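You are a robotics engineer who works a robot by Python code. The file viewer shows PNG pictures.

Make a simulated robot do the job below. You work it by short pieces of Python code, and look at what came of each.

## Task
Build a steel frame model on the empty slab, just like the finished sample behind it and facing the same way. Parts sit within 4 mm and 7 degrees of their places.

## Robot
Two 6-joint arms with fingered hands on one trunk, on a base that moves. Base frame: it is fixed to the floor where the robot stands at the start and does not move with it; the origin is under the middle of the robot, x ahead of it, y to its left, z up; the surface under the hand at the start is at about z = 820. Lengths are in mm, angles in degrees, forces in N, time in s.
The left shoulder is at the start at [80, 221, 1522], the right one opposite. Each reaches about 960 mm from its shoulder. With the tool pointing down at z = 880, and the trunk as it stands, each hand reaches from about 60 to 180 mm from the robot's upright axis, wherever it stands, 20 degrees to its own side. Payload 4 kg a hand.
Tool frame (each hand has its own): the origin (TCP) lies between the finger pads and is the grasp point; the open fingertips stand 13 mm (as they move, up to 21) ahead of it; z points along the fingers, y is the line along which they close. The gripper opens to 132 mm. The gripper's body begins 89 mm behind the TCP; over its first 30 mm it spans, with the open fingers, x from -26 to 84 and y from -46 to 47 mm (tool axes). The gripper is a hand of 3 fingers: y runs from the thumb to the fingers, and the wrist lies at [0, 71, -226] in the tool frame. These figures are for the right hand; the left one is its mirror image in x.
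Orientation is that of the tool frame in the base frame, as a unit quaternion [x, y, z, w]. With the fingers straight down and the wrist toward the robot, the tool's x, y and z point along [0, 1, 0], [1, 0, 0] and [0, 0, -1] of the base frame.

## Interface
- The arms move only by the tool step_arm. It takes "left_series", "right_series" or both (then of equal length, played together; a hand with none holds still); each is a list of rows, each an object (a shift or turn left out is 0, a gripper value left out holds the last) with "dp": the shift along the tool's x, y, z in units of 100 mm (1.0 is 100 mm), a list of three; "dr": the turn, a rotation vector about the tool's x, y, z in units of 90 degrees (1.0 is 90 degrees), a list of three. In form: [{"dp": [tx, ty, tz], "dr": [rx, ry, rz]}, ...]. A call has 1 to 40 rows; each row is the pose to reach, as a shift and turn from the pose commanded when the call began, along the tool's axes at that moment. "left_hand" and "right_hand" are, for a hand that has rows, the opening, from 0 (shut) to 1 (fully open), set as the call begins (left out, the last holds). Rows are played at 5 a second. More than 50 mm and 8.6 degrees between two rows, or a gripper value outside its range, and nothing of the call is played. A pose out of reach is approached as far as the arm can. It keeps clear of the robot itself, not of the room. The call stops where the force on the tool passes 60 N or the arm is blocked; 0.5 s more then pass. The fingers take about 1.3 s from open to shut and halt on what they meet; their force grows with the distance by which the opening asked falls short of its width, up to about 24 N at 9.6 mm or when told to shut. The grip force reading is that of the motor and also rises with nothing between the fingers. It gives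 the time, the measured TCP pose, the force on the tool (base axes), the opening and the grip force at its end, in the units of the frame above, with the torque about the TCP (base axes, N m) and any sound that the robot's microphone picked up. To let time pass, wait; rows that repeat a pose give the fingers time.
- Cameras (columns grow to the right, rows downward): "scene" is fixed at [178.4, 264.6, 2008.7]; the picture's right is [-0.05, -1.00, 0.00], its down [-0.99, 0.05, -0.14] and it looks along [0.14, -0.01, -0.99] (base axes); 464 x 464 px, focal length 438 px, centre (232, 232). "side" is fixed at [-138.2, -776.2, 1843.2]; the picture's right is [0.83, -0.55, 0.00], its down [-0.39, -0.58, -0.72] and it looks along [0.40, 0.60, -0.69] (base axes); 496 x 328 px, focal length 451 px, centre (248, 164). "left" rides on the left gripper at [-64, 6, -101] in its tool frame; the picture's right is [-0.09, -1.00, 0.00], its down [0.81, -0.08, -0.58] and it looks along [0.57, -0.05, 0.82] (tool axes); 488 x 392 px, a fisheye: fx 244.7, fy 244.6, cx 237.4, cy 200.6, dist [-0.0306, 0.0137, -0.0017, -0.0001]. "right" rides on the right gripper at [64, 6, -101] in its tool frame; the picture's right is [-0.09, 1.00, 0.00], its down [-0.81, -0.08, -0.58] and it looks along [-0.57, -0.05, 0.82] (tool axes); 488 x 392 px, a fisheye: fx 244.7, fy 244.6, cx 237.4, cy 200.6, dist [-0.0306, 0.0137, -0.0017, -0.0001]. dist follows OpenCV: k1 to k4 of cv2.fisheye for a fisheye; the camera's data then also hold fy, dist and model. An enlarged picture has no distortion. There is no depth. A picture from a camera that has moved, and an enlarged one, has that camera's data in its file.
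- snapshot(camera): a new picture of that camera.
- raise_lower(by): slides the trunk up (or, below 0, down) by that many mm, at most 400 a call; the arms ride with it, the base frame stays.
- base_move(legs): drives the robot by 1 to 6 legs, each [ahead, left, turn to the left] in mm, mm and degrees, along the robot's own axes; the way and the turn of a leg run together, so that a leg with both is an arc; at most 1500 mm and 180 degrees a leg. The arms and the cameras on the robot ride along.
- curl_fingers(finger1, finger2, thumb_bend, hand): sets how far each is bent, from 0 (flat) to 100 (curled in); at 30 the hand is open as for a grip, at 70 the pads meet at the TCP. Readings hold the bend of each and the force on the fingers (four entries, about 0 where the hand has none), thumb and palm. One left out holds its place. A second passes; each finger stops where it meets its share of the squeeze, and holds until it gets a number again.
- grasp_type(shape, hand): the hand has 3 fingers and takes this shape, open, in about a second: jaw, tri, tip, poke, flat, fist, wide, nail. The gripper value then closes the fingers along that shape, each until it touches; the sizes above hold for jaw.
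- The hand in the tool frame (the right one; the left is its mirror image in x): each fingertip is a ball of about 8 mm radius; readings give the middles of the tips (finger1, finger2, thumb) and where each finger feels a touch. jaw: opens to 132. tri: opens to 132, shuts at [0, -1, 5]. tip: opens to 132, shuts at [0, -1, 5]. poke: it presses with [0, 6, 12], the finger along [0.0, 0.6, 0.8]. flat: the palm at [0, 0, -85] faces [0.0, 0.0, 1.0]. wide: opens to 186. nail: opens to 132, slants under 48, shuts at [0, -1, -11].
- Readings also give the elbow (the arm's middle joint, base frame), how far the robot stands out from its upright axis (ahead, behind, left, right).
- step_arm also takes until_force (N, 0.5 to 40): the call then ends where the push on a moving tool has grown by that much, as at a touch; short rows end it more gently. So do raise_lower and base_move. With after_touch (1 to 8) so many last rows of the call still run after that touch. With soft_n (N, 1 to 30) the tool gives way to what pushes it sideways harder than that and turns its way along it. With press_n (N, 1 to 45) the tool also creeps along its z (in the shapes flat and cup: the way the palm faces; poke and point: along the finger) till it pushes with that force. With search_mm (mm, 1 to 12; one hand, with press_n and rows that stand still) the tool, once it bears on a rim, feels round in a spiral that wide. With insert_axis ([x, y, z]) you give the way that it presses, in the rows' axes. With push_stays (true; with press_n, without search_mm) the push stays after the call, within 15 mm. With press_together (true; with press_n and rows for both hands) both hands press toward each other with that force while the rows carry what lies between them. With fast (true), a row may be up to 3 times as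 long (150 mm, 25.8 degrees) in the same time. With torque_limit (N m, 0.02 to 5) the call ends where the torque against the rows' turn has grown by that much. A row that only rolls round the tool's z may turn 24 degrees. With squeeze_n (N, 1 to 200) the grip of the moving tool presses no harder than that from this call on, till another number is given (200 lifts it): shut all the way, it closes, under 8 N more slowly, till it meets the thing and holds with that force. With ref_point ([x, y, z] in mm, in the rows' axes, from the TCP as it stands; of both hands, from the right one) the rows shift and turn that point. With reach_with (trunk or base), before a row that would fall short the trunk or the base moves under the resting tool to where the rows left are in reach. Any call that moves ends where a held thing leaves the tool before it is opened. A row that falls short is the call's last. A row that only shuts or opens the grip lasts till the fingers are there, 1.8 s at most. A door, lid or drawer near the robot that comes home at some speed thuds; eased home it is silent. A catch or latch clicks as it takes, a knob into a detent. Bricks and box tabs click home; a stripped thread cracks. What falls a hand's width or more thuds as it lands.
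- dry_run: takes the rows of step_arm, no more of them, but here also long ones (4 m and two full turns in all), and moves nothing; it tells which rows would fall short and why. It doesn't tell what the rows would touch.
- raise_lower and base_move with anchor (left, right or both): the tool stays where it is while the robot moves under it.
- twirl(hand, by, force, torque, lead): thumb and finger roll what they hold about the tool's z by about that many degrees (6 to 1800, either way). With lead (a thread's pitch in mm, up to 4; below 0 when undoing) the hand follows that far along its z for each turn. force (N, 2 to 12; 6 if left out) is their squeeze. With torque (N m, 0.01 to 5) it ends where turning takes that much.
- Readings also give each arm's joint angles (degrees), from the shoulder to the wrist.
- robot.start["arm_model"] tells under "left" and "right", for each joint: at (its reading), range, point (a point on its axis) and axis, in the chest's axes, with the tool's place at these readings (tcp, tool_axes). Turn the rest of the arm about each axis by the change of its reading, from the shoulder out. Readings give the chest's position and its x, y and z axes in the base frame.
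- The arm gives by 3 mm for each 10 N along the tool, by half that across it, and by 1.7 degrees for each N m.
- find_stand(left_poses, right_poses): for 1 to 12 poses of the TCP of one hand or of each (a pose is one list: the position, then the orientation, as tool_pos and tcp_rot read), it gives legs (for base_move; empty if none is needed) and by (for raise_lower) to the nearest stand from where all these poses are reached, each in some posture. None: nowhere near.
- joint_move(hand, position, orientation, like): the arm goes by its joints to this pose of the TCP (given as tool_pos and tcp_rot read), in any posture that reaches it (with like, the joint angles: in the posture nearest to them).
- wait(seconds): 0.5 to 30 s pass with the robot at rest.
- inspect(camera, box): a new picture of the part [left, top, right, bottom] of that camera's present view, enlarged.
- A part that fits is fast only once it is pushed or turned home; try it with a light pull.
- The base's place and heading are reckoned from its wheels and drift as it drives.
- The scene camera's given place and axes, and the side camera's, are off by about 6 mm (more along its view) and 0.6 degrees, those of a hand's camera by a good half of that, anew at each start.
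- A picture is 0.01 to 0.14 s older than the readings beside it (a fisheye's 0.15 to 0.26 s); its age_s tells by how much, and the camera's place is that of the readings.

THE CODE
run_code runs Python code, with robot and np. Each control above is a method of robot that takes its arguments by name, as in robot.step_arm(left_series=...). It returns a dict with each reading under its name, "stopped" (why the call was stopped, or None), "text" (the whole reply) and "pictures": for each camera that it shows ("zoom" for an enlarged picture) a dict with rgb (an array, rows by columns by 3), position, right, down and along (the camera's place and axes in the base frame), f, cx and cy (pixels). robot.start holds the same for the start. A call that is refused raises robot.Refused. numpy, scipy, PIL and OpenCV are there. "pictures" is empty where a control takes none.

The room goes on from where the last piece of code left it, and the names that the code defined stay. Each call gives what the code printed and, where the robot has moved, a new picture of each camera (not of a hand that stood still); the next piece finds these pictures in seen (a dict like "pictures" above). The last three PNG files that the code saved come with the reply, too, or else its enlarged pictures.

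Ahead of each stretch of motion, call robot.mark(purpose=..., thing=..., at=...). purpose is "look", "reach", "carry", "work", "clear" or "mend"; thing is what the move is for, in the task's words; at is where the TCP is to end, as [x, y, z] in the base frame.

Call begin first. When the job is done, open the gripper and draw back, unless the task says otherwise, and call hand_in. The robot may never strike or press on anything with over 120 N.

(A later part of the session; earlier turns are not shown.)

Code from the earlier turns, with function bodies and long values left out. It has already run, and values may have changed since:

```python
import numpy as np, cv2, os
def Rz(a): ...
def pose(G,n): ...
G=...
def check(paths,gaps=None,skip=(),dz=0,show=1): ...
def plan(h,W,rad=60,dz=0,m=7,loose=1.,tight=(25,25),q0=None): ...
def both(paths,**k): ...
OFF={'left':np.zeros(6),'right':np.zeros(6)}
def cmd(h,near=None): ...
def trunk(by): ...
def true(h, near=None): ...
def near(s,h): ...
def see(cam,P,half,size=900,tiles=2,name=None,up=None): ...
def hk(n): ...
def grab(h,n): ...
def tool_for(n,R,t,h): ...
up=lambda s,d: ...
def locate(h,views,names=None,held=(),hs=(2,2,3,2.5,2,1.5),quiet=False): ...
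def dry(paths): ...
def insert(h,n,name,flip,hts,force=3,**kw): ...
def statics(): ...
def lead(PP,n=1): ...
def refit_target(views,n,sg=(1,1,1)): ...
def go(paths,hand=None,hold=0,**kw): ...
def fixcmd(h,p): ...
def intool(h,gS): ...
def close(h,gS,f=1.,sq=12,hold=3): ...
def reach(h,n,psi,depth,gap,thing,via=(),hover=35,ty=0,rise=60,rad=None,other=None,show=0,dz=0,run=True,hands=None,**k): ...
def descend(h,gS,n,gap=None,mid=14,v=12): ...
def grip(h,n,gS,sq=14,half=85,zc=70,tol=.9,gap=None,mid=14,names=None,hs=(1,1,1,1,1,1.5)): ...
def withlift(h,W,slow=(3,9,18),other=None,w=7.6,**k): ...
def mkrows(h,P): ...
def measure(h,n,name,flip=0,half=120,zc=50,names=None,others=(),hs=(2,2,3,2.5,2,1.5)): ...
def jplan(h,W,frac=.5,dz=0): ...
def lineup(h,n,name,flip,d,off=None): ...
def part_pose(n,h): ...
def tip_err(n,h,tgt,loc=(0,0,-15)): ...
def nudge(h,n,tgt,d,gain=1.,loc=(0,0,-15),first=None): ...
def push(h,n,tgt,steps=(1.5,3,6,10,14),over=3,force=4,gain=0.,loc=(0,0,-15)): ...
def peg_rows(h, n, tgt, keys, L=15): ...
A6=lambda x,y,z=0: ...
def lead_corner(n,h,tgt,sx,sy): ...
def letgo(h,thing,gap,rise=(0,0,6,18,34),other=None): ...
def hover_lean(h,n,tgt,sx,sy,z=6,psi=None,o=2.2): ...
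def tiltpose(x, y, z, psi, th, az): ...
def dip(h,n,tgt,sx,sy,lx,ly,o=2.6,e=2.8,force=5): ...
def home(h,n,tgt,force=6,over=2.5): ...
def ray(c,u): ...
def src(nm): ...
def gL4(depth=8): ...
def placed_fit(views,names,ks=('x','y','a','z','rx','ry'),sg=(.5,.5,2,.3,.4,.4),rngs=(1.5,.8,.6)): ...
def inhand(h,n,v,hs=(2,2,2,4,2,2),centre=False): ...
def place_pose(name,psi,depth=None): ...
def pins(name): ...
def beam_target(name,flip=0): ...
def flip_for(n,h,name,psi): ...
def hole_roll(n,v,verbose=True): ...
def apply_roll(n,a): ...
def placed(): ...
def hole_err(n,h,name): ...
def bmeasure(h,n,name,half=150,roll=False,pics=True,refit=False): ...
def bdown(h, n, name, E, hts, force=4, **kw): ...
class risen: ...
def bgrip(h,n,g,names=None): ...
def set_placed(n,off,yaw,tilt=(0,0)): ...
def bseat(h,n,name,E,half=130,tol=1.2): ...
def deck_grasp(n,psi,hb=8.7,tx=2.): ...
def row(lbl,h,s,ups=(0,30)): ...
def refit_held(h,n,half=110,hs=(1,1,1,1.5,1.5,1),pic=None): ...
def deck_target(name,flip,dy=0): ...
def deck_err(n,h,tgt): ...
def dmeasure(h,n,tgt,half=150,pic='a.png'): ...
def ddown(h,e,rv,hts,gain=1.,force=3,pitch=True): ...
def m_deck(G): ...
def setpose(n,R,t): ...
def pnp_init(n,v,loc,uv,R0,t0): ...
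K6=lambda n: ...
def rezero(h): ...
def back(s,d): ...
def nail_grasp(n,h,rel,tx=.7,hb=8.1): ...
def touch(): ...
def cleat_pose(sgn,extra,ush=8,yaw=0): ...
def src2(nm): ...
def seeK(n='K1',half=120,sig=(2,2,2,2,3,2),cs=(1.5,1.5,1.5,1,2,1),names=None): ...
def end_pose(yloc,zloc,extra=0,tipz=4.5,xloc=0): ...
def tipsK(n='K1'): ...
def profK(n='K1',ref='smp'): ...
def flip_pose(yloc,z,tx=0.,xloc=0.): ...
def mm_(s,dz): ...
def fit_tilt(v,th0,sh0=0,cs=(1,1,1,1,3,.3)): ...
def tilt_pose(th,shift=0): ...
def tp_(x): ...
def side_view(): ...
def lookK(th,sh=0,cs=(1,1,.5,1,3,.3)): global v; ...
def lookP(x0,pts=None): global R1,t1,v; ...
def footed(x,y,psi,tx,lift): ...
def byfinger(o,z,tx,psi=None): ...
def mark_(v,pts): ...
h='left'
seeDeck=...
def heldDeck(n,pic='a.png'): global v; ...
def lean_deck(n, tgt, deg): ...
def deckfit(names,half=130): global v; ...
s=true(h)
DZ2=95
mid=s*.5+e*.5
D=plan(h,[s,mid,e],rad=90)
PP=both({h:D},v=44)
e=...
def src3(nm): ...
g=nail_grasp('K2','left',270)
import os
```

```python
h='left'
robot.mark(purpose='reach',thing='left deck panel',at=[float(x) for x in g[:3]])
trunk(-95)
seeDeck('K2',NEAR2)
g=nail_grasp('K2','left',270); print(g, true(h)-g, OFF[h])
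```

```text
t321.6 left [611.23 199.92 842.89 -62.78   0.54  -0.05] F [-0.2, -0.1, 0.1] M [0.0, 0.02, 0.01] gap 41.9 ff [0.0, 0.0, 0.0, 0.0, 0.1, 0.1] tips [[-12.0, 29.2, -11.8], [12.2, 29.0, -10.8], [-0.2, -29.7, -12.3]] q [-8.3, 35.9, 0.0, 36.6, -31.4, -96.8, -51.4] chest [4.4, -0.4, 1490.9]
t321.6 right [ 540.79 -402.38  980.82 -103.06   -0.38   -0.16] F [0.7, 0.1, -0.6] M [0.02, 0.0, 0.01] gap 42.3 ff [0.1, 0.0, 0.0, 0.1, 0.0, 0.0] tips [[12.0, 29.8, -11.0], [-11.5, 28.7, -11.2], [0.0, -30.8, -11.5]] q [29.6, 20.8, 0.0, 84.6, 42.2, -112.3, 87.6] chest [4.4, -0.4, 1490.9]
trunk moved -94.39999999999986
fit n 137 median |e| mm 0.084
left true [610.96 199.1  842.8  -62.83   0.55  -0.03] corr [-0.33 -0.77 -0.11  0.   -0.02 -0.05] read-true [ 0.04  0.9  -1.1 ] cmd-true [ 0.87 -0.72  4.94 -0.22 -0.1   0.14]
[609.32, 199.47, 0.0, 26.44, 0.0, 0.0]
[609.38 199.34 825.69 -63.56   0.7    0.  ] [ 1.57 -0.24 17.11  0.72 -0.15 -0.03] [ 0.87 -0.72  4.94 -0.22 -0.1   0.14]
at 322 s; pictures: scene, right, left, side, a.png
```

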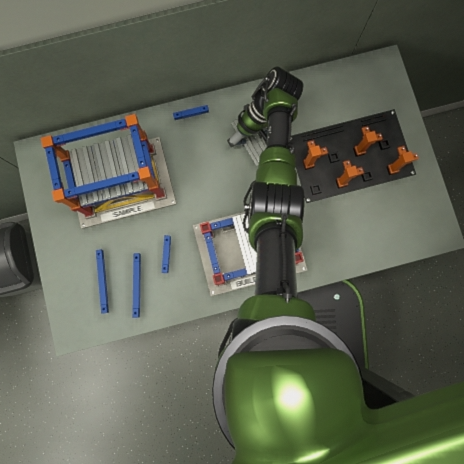

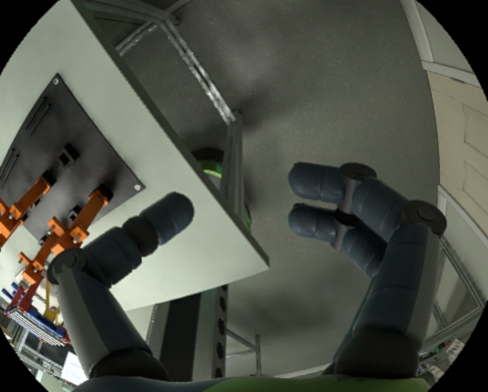

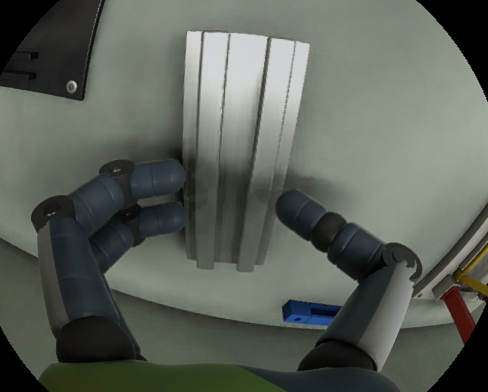

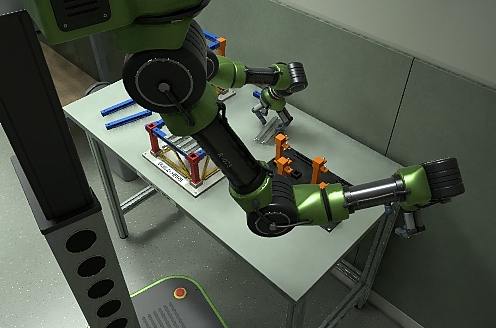

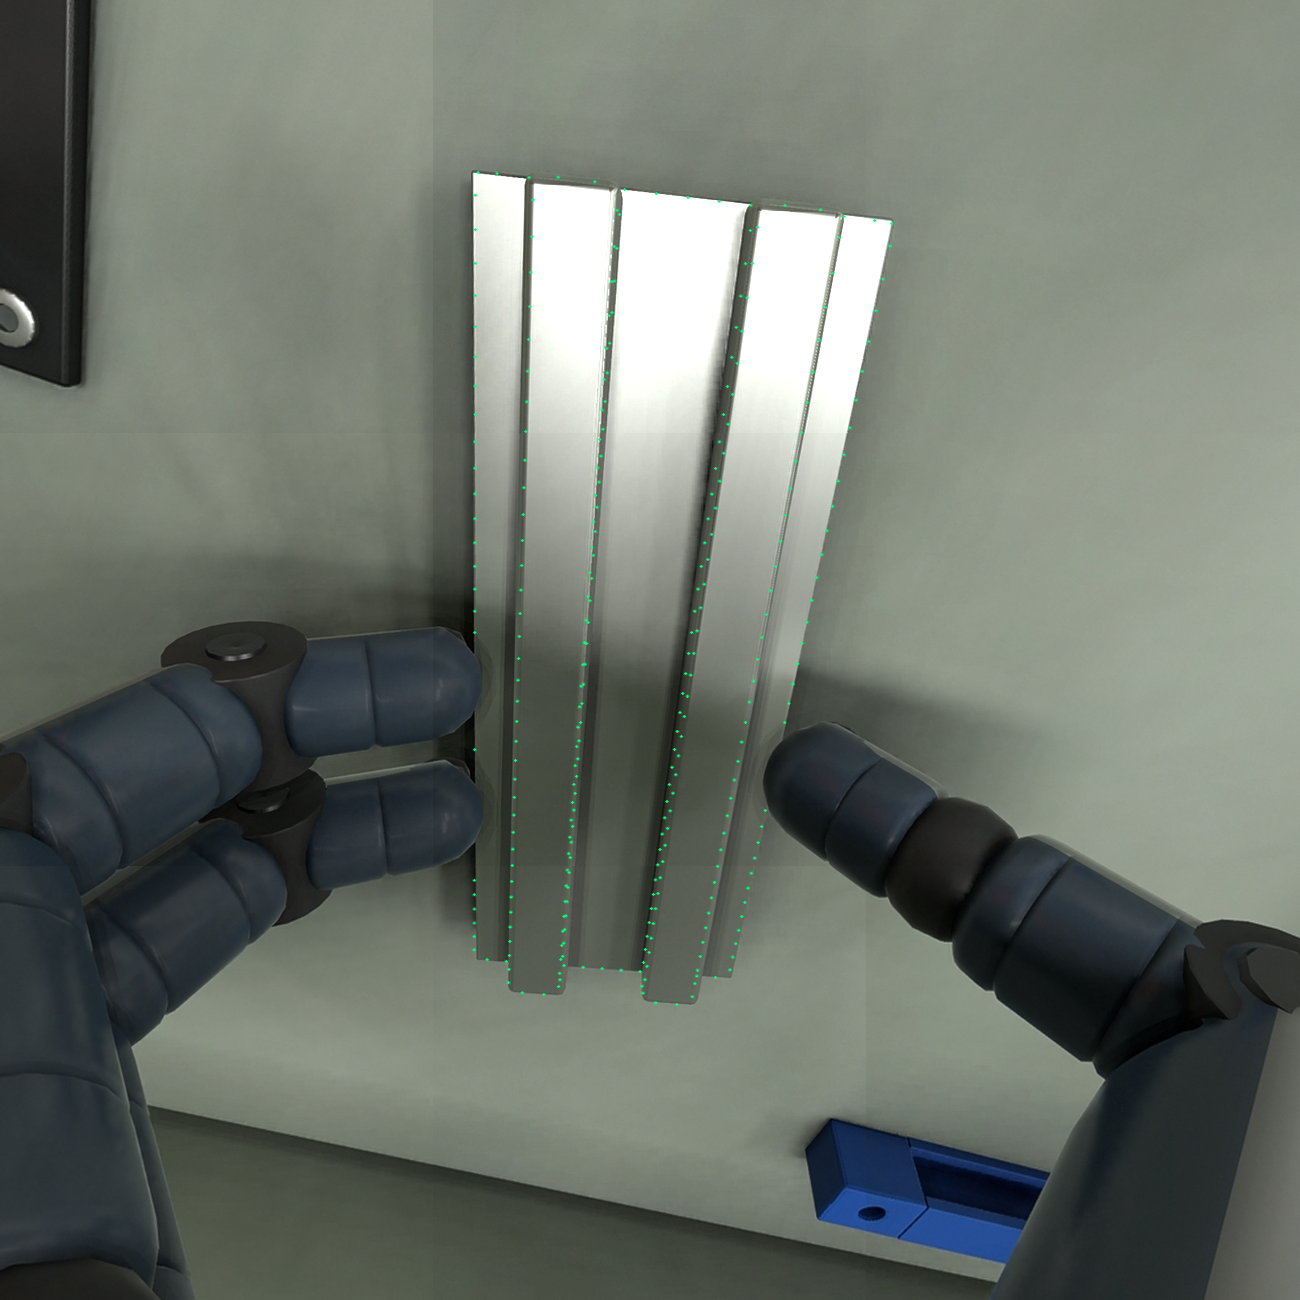

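```python
go({h:np.array([back(g,d)+OFF[h] for d in(12,7,3,1,-1,-2.5)])},until_force=2.5); touch()
seeDeck('K2',NEAR2); tipsK('K2')
```

```text
t323.3 left [609.11 201.4  826.9  -63.54   0.85   0.07] F [-1.7, 1.2, 1.9] M [-0.04, -0.02, 0.02] gap 42.4 ff [0.9, 1.1, 0.2, 0.0, 0.1, 0.0] tips [[-12.0, 29.2, -11.8], [12.2, 29.0, -10.8], [-0.2, -29.7, -12.3]] q [-8.2, 37.8, 0.0, 30.4, -31.4, -92.5, -49.9] chest [4.3, -0.3, 1490.9]
  >> stopped in row 6 (left hand): the force on the tool changed by as much as was asked; the commanded pose now lies on the row's line, as far along as the tool got []
['left_touch: [[-11.8, 24.3, -2.8], [12.1, 24.2, -2.6], -]']
fit n 106 median |e| mm 0.136
left true [609.77 199.78 826.97 -63.57   0.89   0.06] corr [ 0.64 -1.52  0.08 -0.04 -0.01 -0.03] read-true [-0.67  0.82 -0.77] cmd-true [ 0.48 -1.15  4.92 -0.21 -0.3   0.08]
[609.44, 199.38, 0.0, 26.44, 0.0, 0.0]
[611.93 168.45 839.21] [-11.54 -28.8   19.14]
[633.52 179.39 838.23] [ 12.66 -28.62  18.16]
[596.28 226.45 838.8 ] [ 0.27 30.1  18.74]
at 323 s; pictures: scene, left, side, a.png
```

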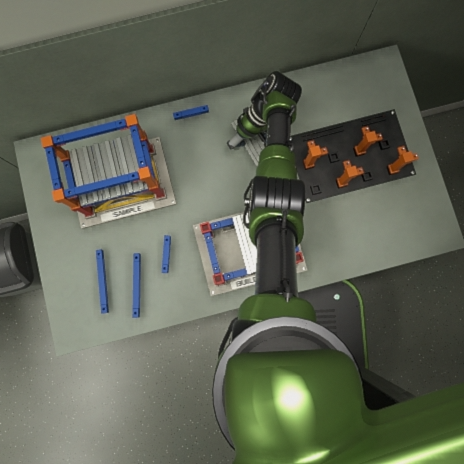

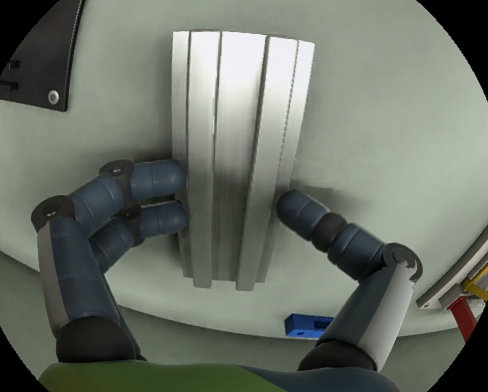

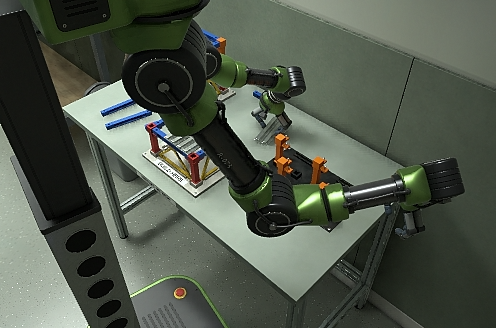

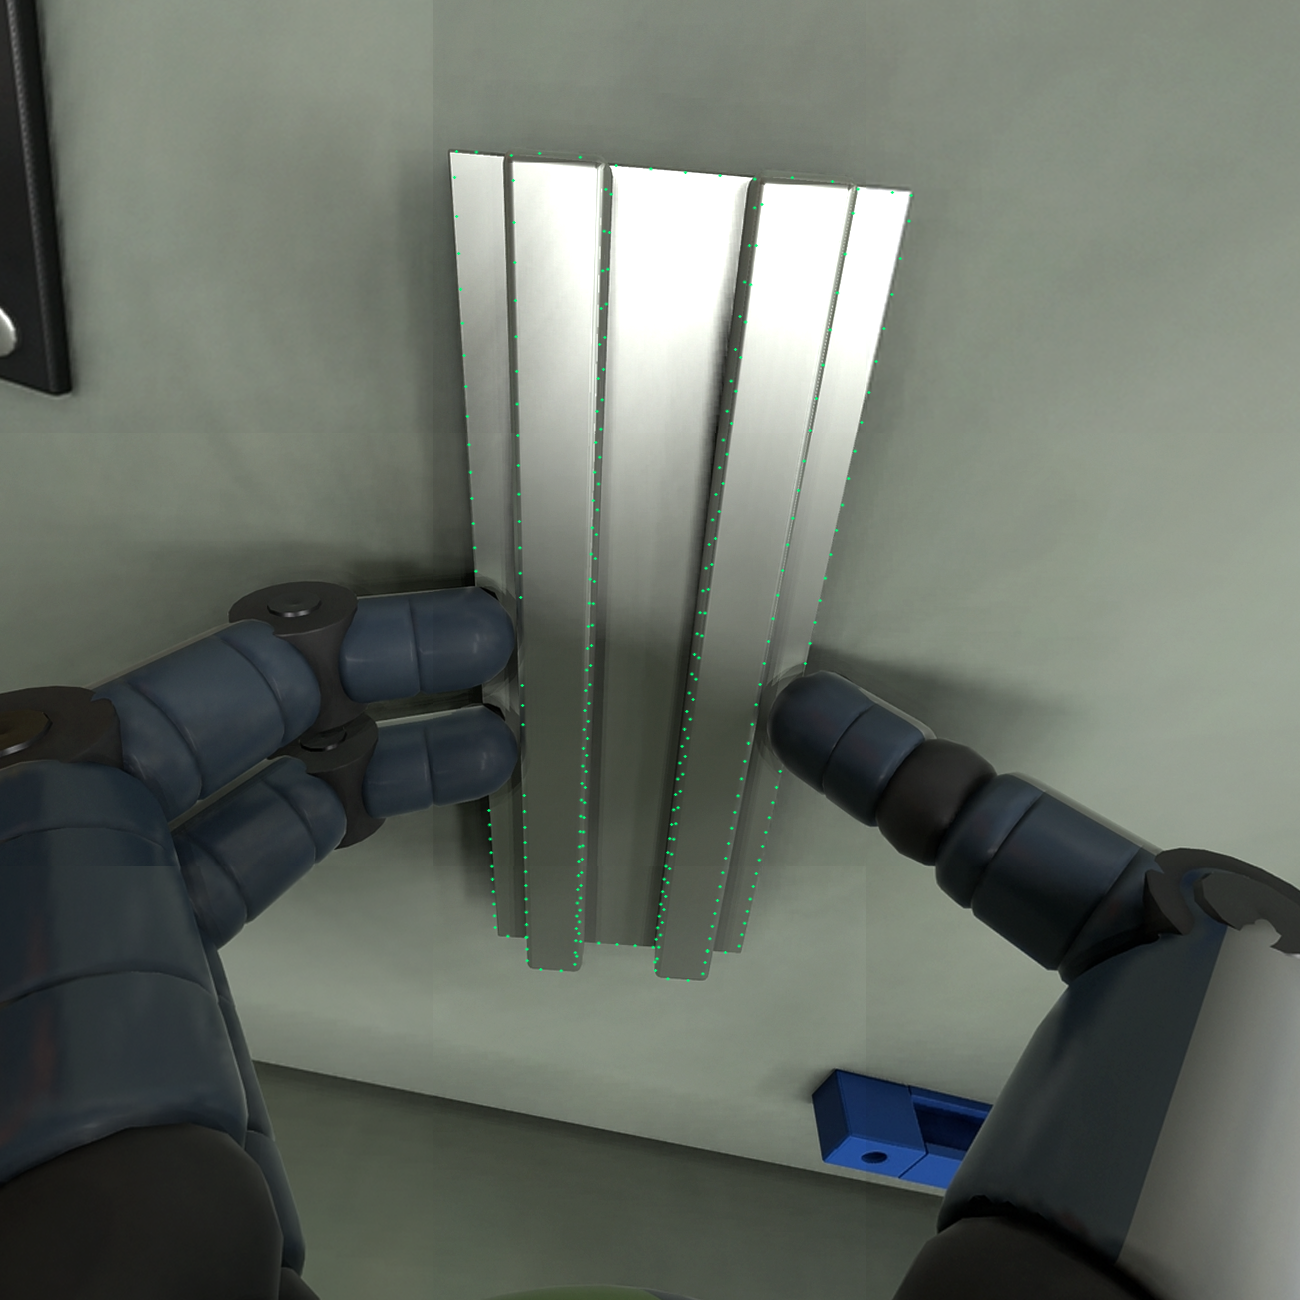

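```python
c=cmd(h); e=up(c,-1.3); e[4]+=.2
go({h:e[None]},hold=3,press_n=3); touch()
go({h:cmd(h)[None]},hand={h:0},hold=4,squeeze_n=7,press_n=3); touch()
seeDeck('K2',NEAR2); tipsK('K2')
```

```text
t324.3 left [608.58 200.48 826.61 -63.68   0.99  -0.  ] F [-0.9, -0.9, 3.8] M [-0.1, -0.06, -0.04] gap 42.3 ff [1.9, 2.1, 0.1, 0.0, 0.0, 0.0] tips [[-12.0, 29.2, -11.8], [12.2, 29.0, -10.8], [-0.2, -29.7, -12.3]] q [-8.1, 37.8, 0.0, 30.3, -31.3, -92.3, -50.0] chest [3.9, -2.0, 1491.3]
['left_touch: [[-11.0, 25.5, -2.7], [11.6, 25.0, -3.1], -]']
t325.9 left [609.38 200.26 827.95 -63.57   0.76   0.02] F [0.2, 1.7, 3.1] M [0.09, 0.0, 0.03] gap 38.8 ff [4.0, 3.4, 0.0, 0.1, 8.4, 0.1] tips [[-12.2, 27.2, -10.8], [12.2, 26.7, -10.8], [-0.1, -28.3, -12.2]] q [-8.2, 37.9, 0.0, 30.1, -31.4, -92.5, -49.7] chest [4.1, -1.7, 1491.4]
['left_touch: [[-11.2, 21.0, -9.9], [12.1, 21.5, -8.5], [1.6, -26.3, -2.3]]']
fit n 82 median |e| mm 0.135
left true [609.26 200.22 827.04 -63.59   0.78   0.01] corr [-0.12  0.   -0.9  -0.02  0.   -0.01] read-true [ 0.44 -0.12 -0.34] cmd-true [ 0.99 -1.59  4.92 -0.2   0.01  0.13]
[608.77, 199.31, 0.0, 26.36, 0.0, 0.0]
[610.36 170.56 838.21] [-11.33 -26.46  18.14]
[631.99 181.87 838.2 ] [ 13.07 -25.94  18.14]
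[596.5  225.67 838.85] [ 0.71 29.06 18.79]
at 326 s; pictures: scene, left, side, a.png
```

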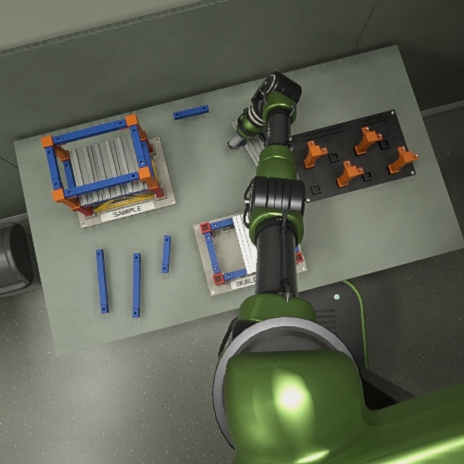

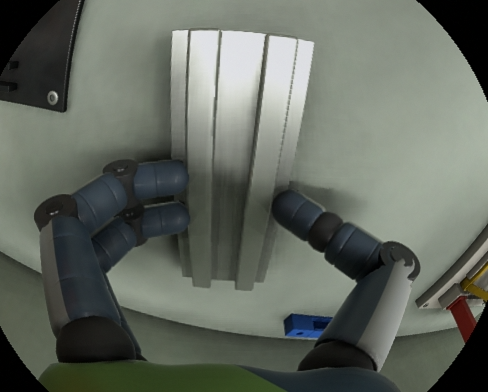

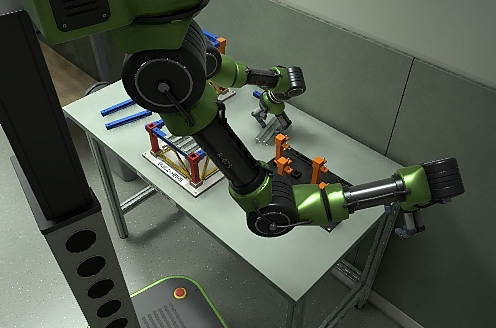

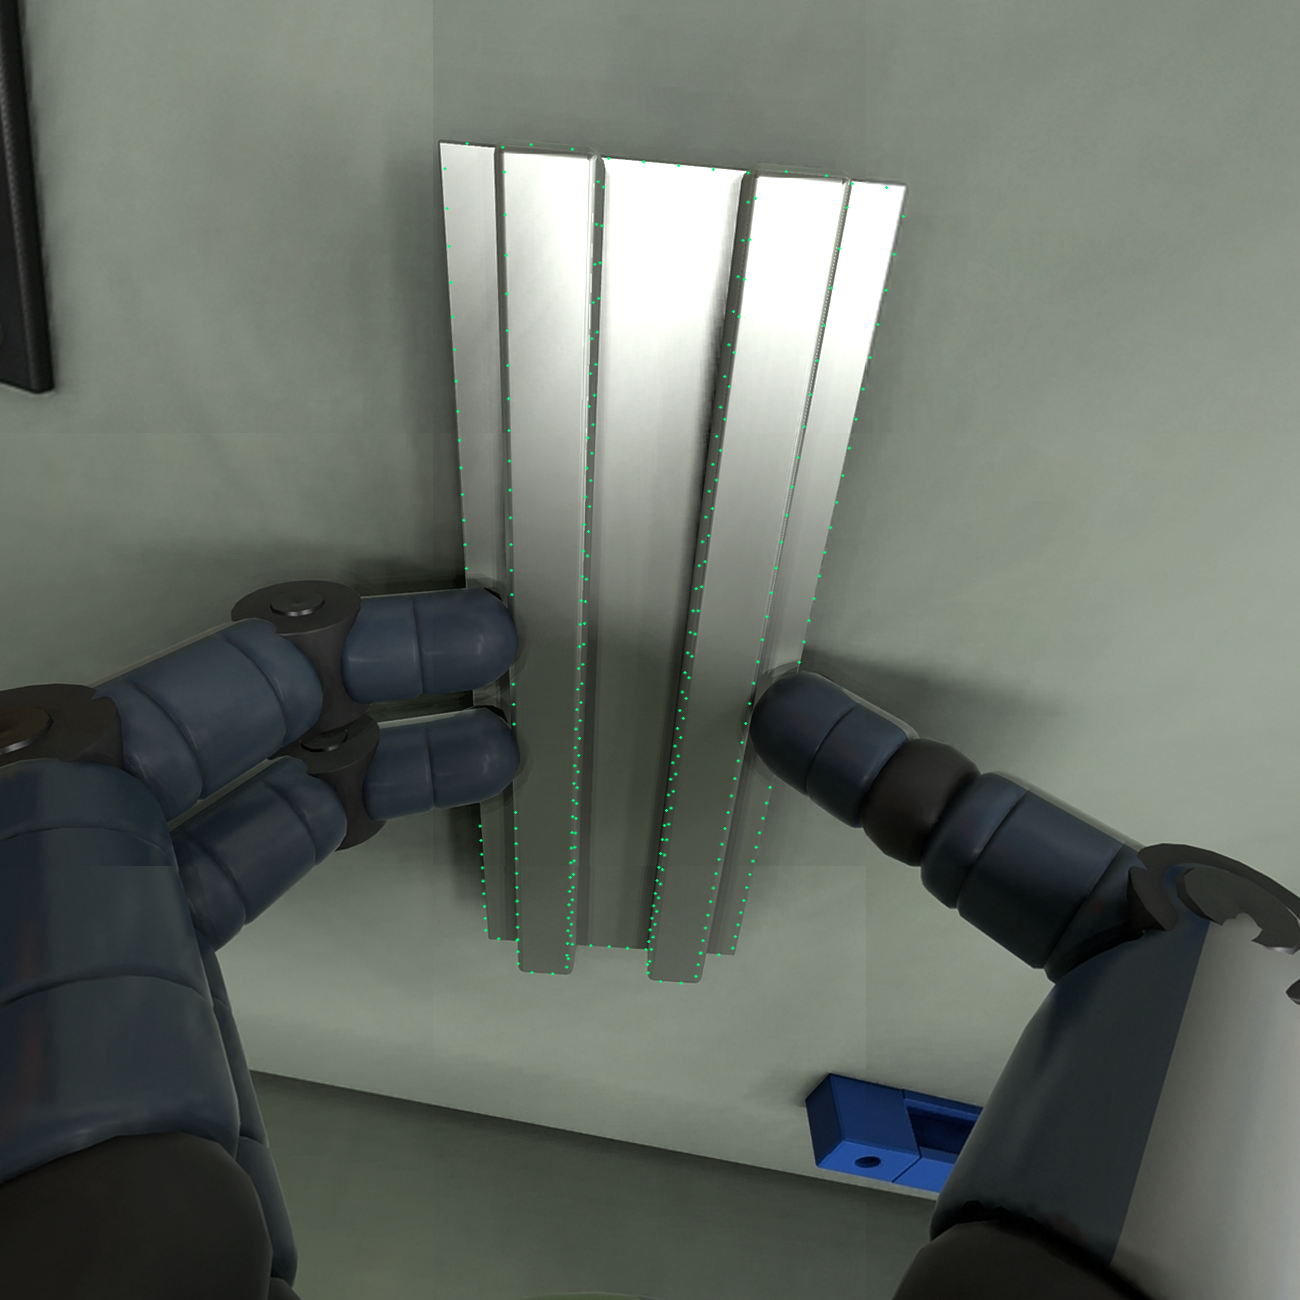

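```python
grab(h,'K2'); fl=flip_for('K2',h,'kL',282); tgL=deck_target('kL',fl,0.7); tlL=lean_deck('K2',tgL,3.5); sM=near(tool_for('K2',*tlL,h),h); print(sM, [round(G[k],2) for k in hk('K2')])
robot.mark(purpose='carry',thing='left deck panel',at=[float(x) for x in sM[:3]])
c=cmd(h); go({h:np.array([up(c,d) for d in(2,5,9)])}); touch()
heldDeck('K2')
```

```text
in hand [-0.84  0.5   6.98]
[291.98 279.36 951.48 -77.7    4.28   0.  ] [np.float64(-0.84), np.float64(0.5), np.float64(6.98), 0, 0, 0]
t327.0 left [607.7  200.37 834.33 -63.52   0.8   -0.09] F [-0.2, 1.3, -1.4] M [0.01, 0.0, -0.02] gap 38.6 ff [3.3, 3.0, 0.0, 0.1, 6.0, 0.0] tips [[-12.2, 27.2, -10.8], [12.2, 26.7, -10.8], [-0.1, -28.3, -12.2]] q [-8.3, 35.7, 0.0, 35.5, -31.5, -95.2, -51.4] chest [3.9, -1.4, 1490.8]
['left_touch: [[-11.5, 21.3, -10.3], [11.8, 21.2, -10.3], [2.4, -27.2, -2.0]]']
held [-0.91  0.32  7.09 -1.65  0.11 -0.44]
at 327 s; pictures: scene, left, side, a.png
```

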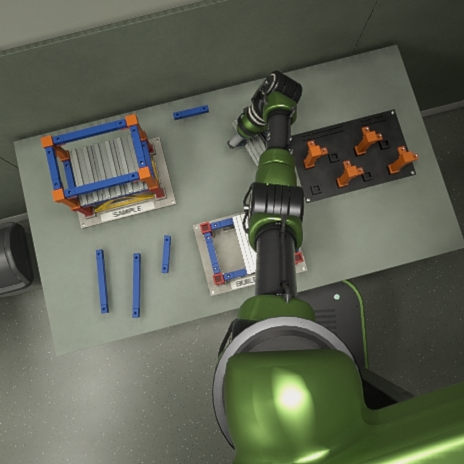

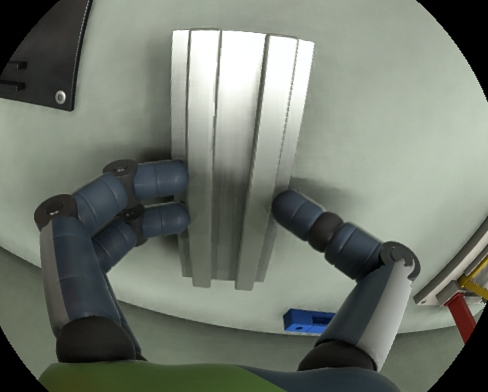

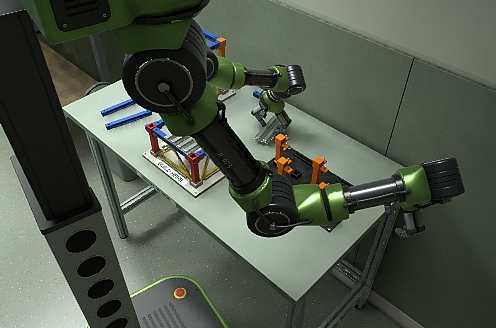

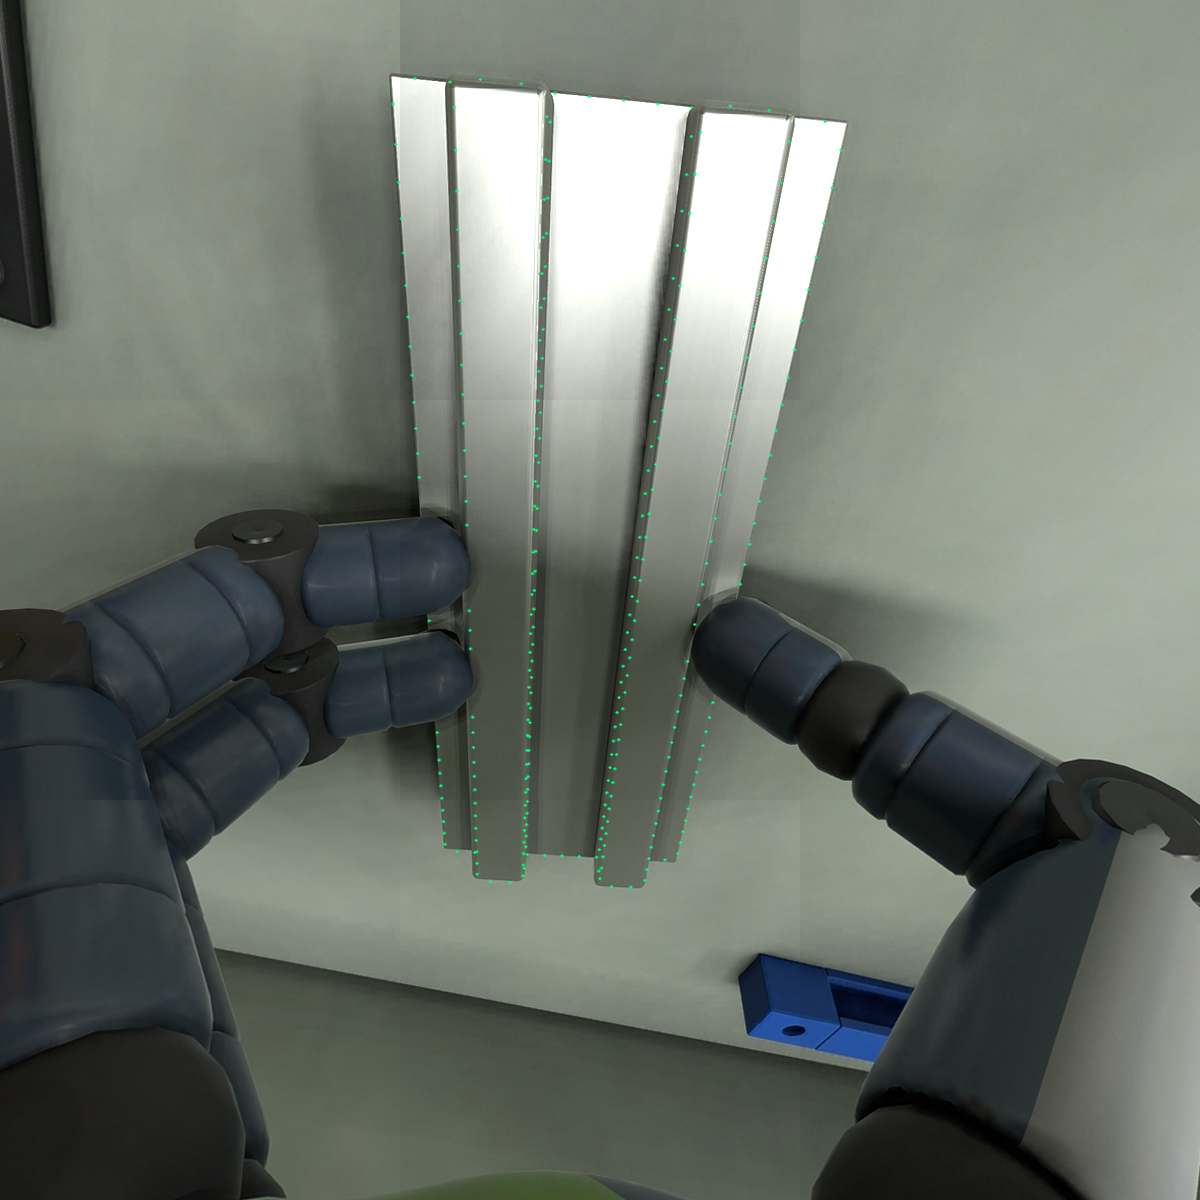

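```python
r=trunk(95); touch(); heldDeck('K2',None)
s=true(h); v=see(h,s[:3]-[0,0,80],170,1200,3); locate(h,[v],names=NEAR2); s=true(h)
sM=near(tool_for('K2',*tlL,h),h); print(sM)
m1=s*.62+sM*.38; m1[2]=982; m1[1]-=8
D=plan(h,[s,m1,up(sM,22),up(sM,14)],rad=[70,14]); PP=both({h:D},v=34); check(PP,{h:39},show=1); dry({h:PP[h]+OFF[h]}); print(np.round(PP[h],1))
```

```text
t328.7 left [608.01 199.5  930.32 -63.61   0.84  -0.01] F [0.3, -0.3, -0.7] M [0.02, 0.0, 0.02] gap 38.6 ff [3.1, 3.1, 0.0, 0.1, 6.0, 0.1] tips [[-12.2, 27.2, -10.8], [12.2, 26.7, -10.8], [-0.1, -28.3, -12.2]] q [-8.3, 35.7, 0.0, 35.6, -31.4, -95.2, -51.4] chest [4.9, -1.2, 1585.0]
t328.7 right [ 541.64 -402.18 1075.03 -103.03   -0.34   -0.17] F [0.1, -0.4, 1.0] M [0.0, 0.01, 0.0] gap 42.3 ff [0.0, 0.0, 0.0, 0.0, 0.1, 0.1] tips [[12.0, 29.8, -11.0], [-11.5, 28.7, -11.2], [0.0, -30.8, -11.5]] q [29.6, 20.7, 0.0, 84.6, 42.2, -112.3, 87.6] chest [4.9, -1.2, 1585.0]
trunk moved 94.20000000000005
['left_touch: [[-10.8, 21.3, -10.4], [12.0, 21.0, -9.2], [1.7, -27.9, -0.6]]']
held [-1.13  0.37  7.   -1.68  0.3  -0.38]
fit n 405 median |e| mm 0.059
left true [607.48 199.71 928.93 -63.6    0.87  -0.08] corr [-0.43  0.3  -1.3  -0.06  0.05  0.01] read-true [ 1.82 -0.81 -0.23] cmd-true [ 2.77 -1.08  7.03 -0.19 -0.07  0.22]
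[292.37 279.09 951.52 -78.09   2.6   -0.27]
 0 | l [600 201 932 -64   1   0] q[ -8  33  41 -32 -97 -53] m 18   99 table held   83 c10 | arms 300
 1 | l [577 205 942 -65   1   0] q[  -8   26   54  -32 -102  -58] m 13   99 c10 held   90 c10 | arms 301
 2 | l [547 211 956 -67   2   0] q[  -8   18   69  -33 -106  -62] m  9  102 c10 held   84 p_1B | arms 301
 3 | l [516 217 967 -69   3   1] q[  -8   12   80  -34 -107  -67] m  8  111 p_kR held   57 p_kR | arms 302
 4 | l [484 224 975 -71   3   2] q[  -7    6   89  -35 -108  -70] m  7   88 p_rBR held   28 p_kM | arms 302
 5 | l [451 232 979 -73   3   2] q[  -7    0   96  -36 -108  -73] m  7   59 p_kR held   15 p_kM | arms 302
 6 | l [419 241 981 -74   3   1] q[  -6   -5  101  -36 -107  -76] m  8   31 p_kR held   11 p_kM | arms 302
 7 | l [387 250 980 -75   3   1] q[  -5  -10  106  -36 -106  -78] m  9    9 p_kM held   12 p_kM | arms 302
 8 | l [355 260 979 -76   3   0] q[  -4  -14  110  -37 -105  -79] m 10    9 p_kM held   12 p_kM | arms 302
 9 | l [323 270 976 -77   3   0] q[  -2  -19  114  -37 -103  -81] m 12    5 p_kM held   11 p_kM | arms 302
10 | l [299 277 970 -78   3   0] q[   0  -23  115  -37 -100  -81] m 15    2 p_kM held   11 p_kM | arms 302
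11 | l [292 279 966 -78   3   0] q[  0 -24 115 -37 -98 -81] m 15    1 p_kM held    8 p_rBL | arms 302
{'left m': (7.0, 4), 'left': (1.4, 'p_kM', 11), 'arms': (300, 0)}
['every row is in reach']
[[599.7 201.2 931.8 -63.9   0.8  -0.2]
 [577.  205.3 942.1 -65.    1.1  -0.1]
 [546.8 210.6 955.9 -66.7   1.9   0.5]
 [515.7 216.7 967.4 -68.9   2.7   1.2]
 [483.9 224.  975.2 -71.    3.2   1.6]
 [451.5 232.1 979.4 -72.8   3.3   1.6]
 [419.  240.9 980.6 -74.3   3.1   1.2]
 [386.7 250.3 980.1 -75.4   3.    0.6]
 [354.5 260.  978.8 -76.2   2.7   0.1]
 [322.5 270.  976.3 -77.    2.6  -0.2]
 [299.3 277.2 969.9 -77.7   2.5  -0.3]
 [292.4 279.1 965.5 -78.1   2.6  -0.3]]
at 329 s; pictures: scene, right, left, side, 2245_zoom.png, 2246_zoom.png, 2247_zoom.png
```

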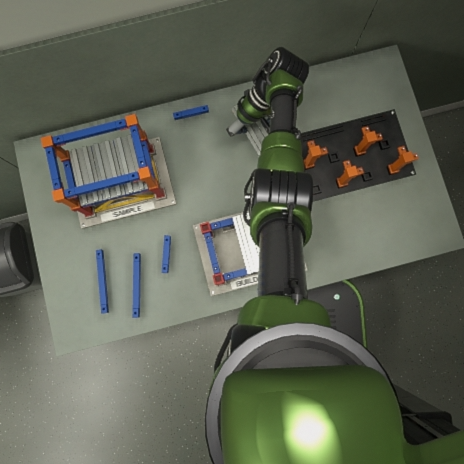

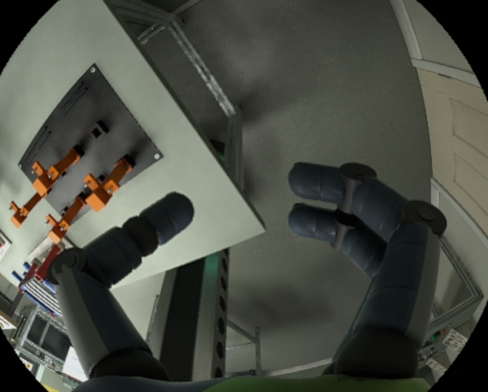

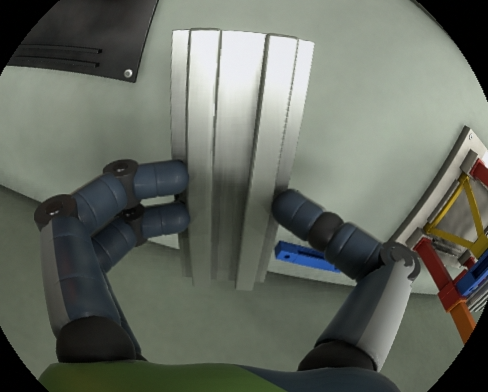

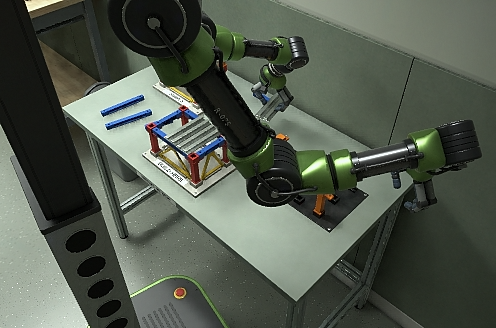

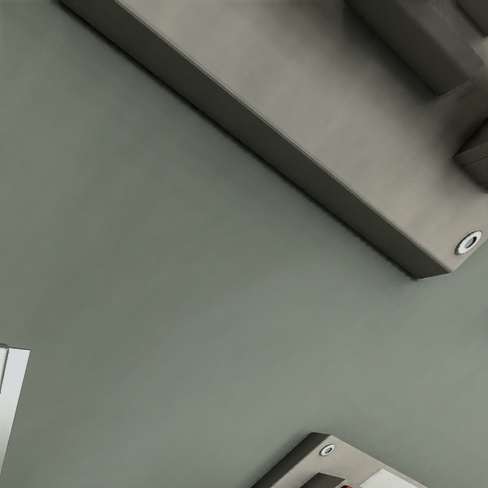

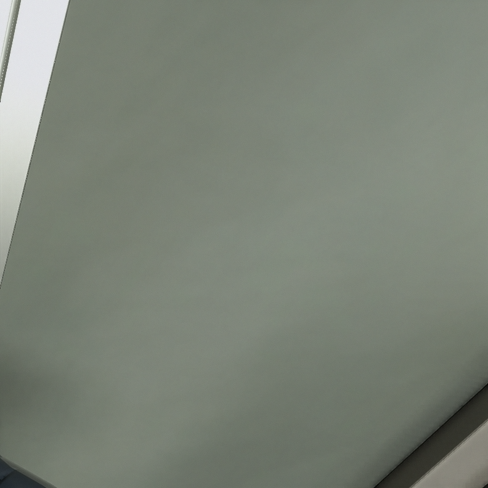

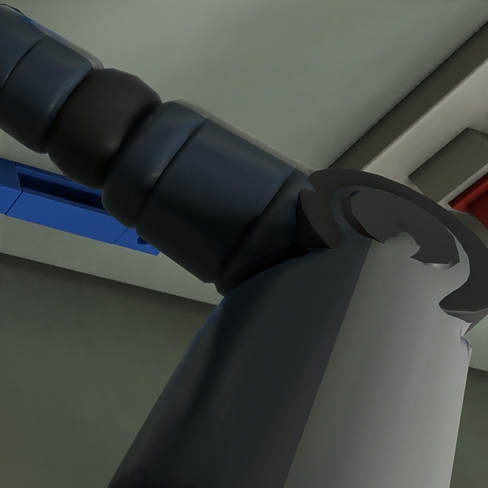

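```python
go({h:PP[h]+OFF[h]},hold=1); touch(); e,rv=dmeasure(h,'K2',tlL,half=130)
```

```text
t332.1 left [292.15 278.54 966.03 -77.81   2.89  -0.36] F [0.4, 0.0, -1.0] M [-0.01, 0.02, -0.01] gap 38.6 ff [3.0, 2.8, 0.0, 0.1, 5.8, 0.0] tips [[-12.2, 27.2, -10.8], [12.2, 26.7, -10.8], [-0.1, -28.3, -12.2]] q [0.3, -23.9, 0.0, 115.1, -36.6, -98.3, -81.4] chest [1.2, -1.0, 1584.0]
['left_touch: [[-11.5, 21.2, -10.8], [11.2, 19.9, -11.2], [2.6, -26.5, -1.5]]']
fit n 453 median |e| mm 0.076
left true [292.67 278.25 967.82 -77.88   2.93  -0.35] corr [ 0.47 -0.14  1.79 -0.04 -0.02 -0.07] read-true [-0.57  1.35 -0.72] cmd-true [ 2.47 -0.24  4.73 -0.39 -0.4   0.29]
held [-1.08  0.29  7.25 -1.66  0.17 -0.34]
panel vs place (slab axes) [ 0.15 -0.86 16.06] turn [-0.31  0.21  0.15]
at 332 s; pictures: scene, left, side, a.png
```

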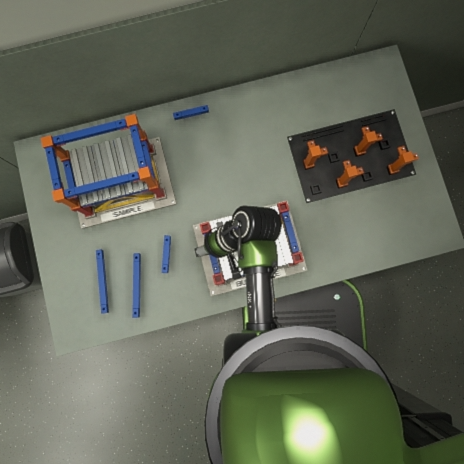

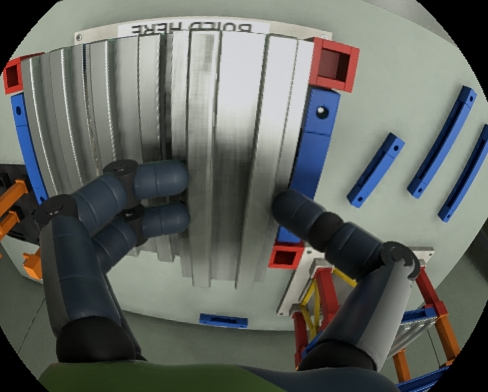

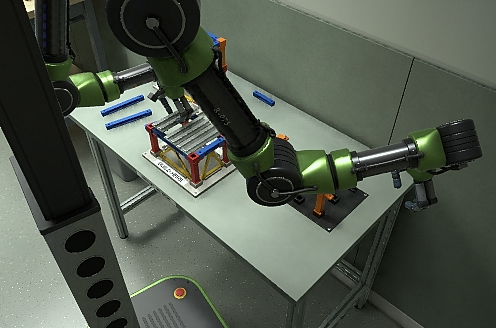

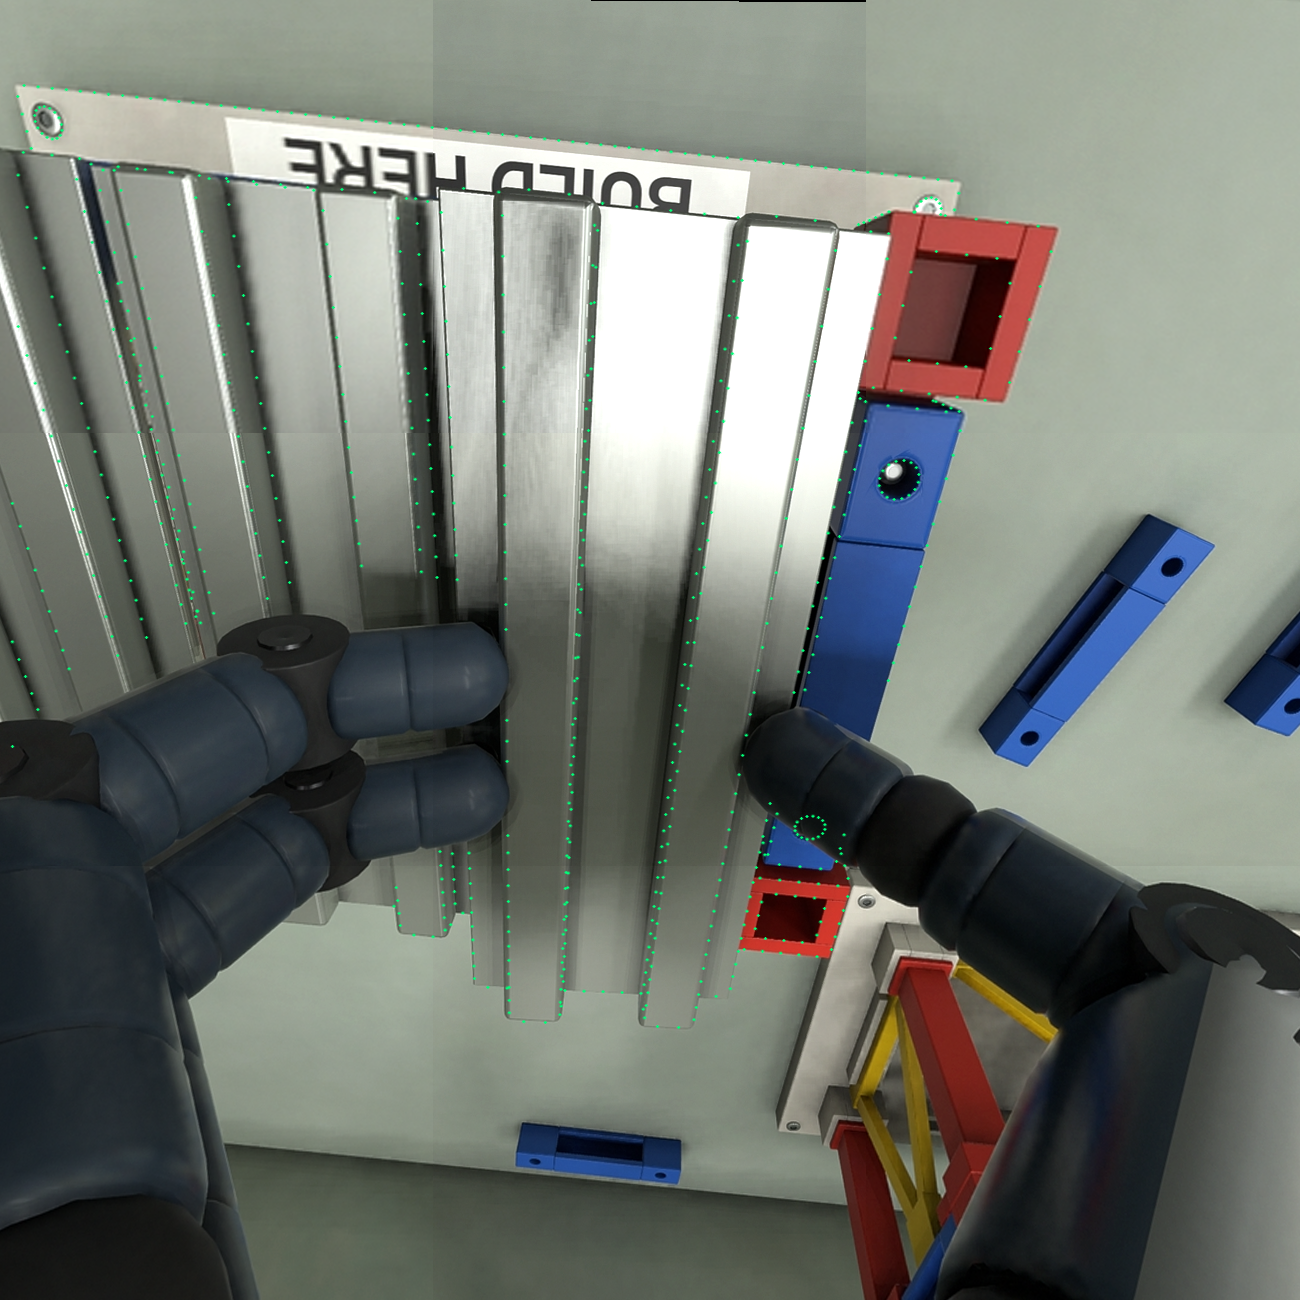

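```python
ddown(h,e,rv,[13,10,8,7],gain=1.,force=2.5); e,rv=dmeasure(h,'K2',tlL,half=130,pic=None); touch()
A_=Rz(G['slab.a']); c0=np.array([G['slab.x'],G['slab.y'],0])
for n in ('p_rFL','p_rBL','p_kM','p_kR','K2'): print(n,np.round(A_.T@(pose(G,n)[1]-c0),2))
print(np.round(A_.T@(tlL[1]-c0),2),G['kw'])
```

```text
t333.4 left [293.58 278.51 958.58 -78.35   2.93  -0.31] F [-0.2, 0.1, -1.3] M [0.01, -0.01, 0.0] gap 38.6 ff [3.0, 2.7, 0.0, 0.0, 5.7, 0.1] tips [[-12.2, 27.2, -10.8], [12.2, 26.7, -10.8], [-0.1, -28.3, -12.2]] q [0.1, -23.8, 0.0, 113.6, -36.6, -97.0, -80.8] chest [1.2, -1.0, 1584.0]
fit n 492 median |e| mm 0.066
left true [292.81 278.48 958.83 -78.38   2.9   -0.41] corr [-0.59 -0.02  0.36  0.02  0.11 -0.04] read-true [ 0.69  0.12 -1.43] cmd-true [ 2.    0.34  4.67 -0.05 -0.37  0.36]
held [-1.07  0.28  7.22 -1.63  0.2  -0.34]
panel vs place (slab axes) [ 0.33 -0.65  7.09] turn [-0.25  0.24 -0.34]
['left_touch: [[-11.7, 21.3, -10.5], [11.2, 19.5, -10.8], [2.4, -27.1, -1.6]]']
p_rFL [-65.27 100.35 847.82]
p_rBL [ 64.63  99.63 847.82]
p_kM [  0.53   0.59 942.84]
p_kR [ -0.35 -57.99 942.84]
K2 [293.45 -86.71 820.06]
[  0.    57.68 944.55] 27.840827835923246
at 333 s; pictures: scene, left, side, 2272_zoom.png, 2273_zoom.png, 2274_zoom.png
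```

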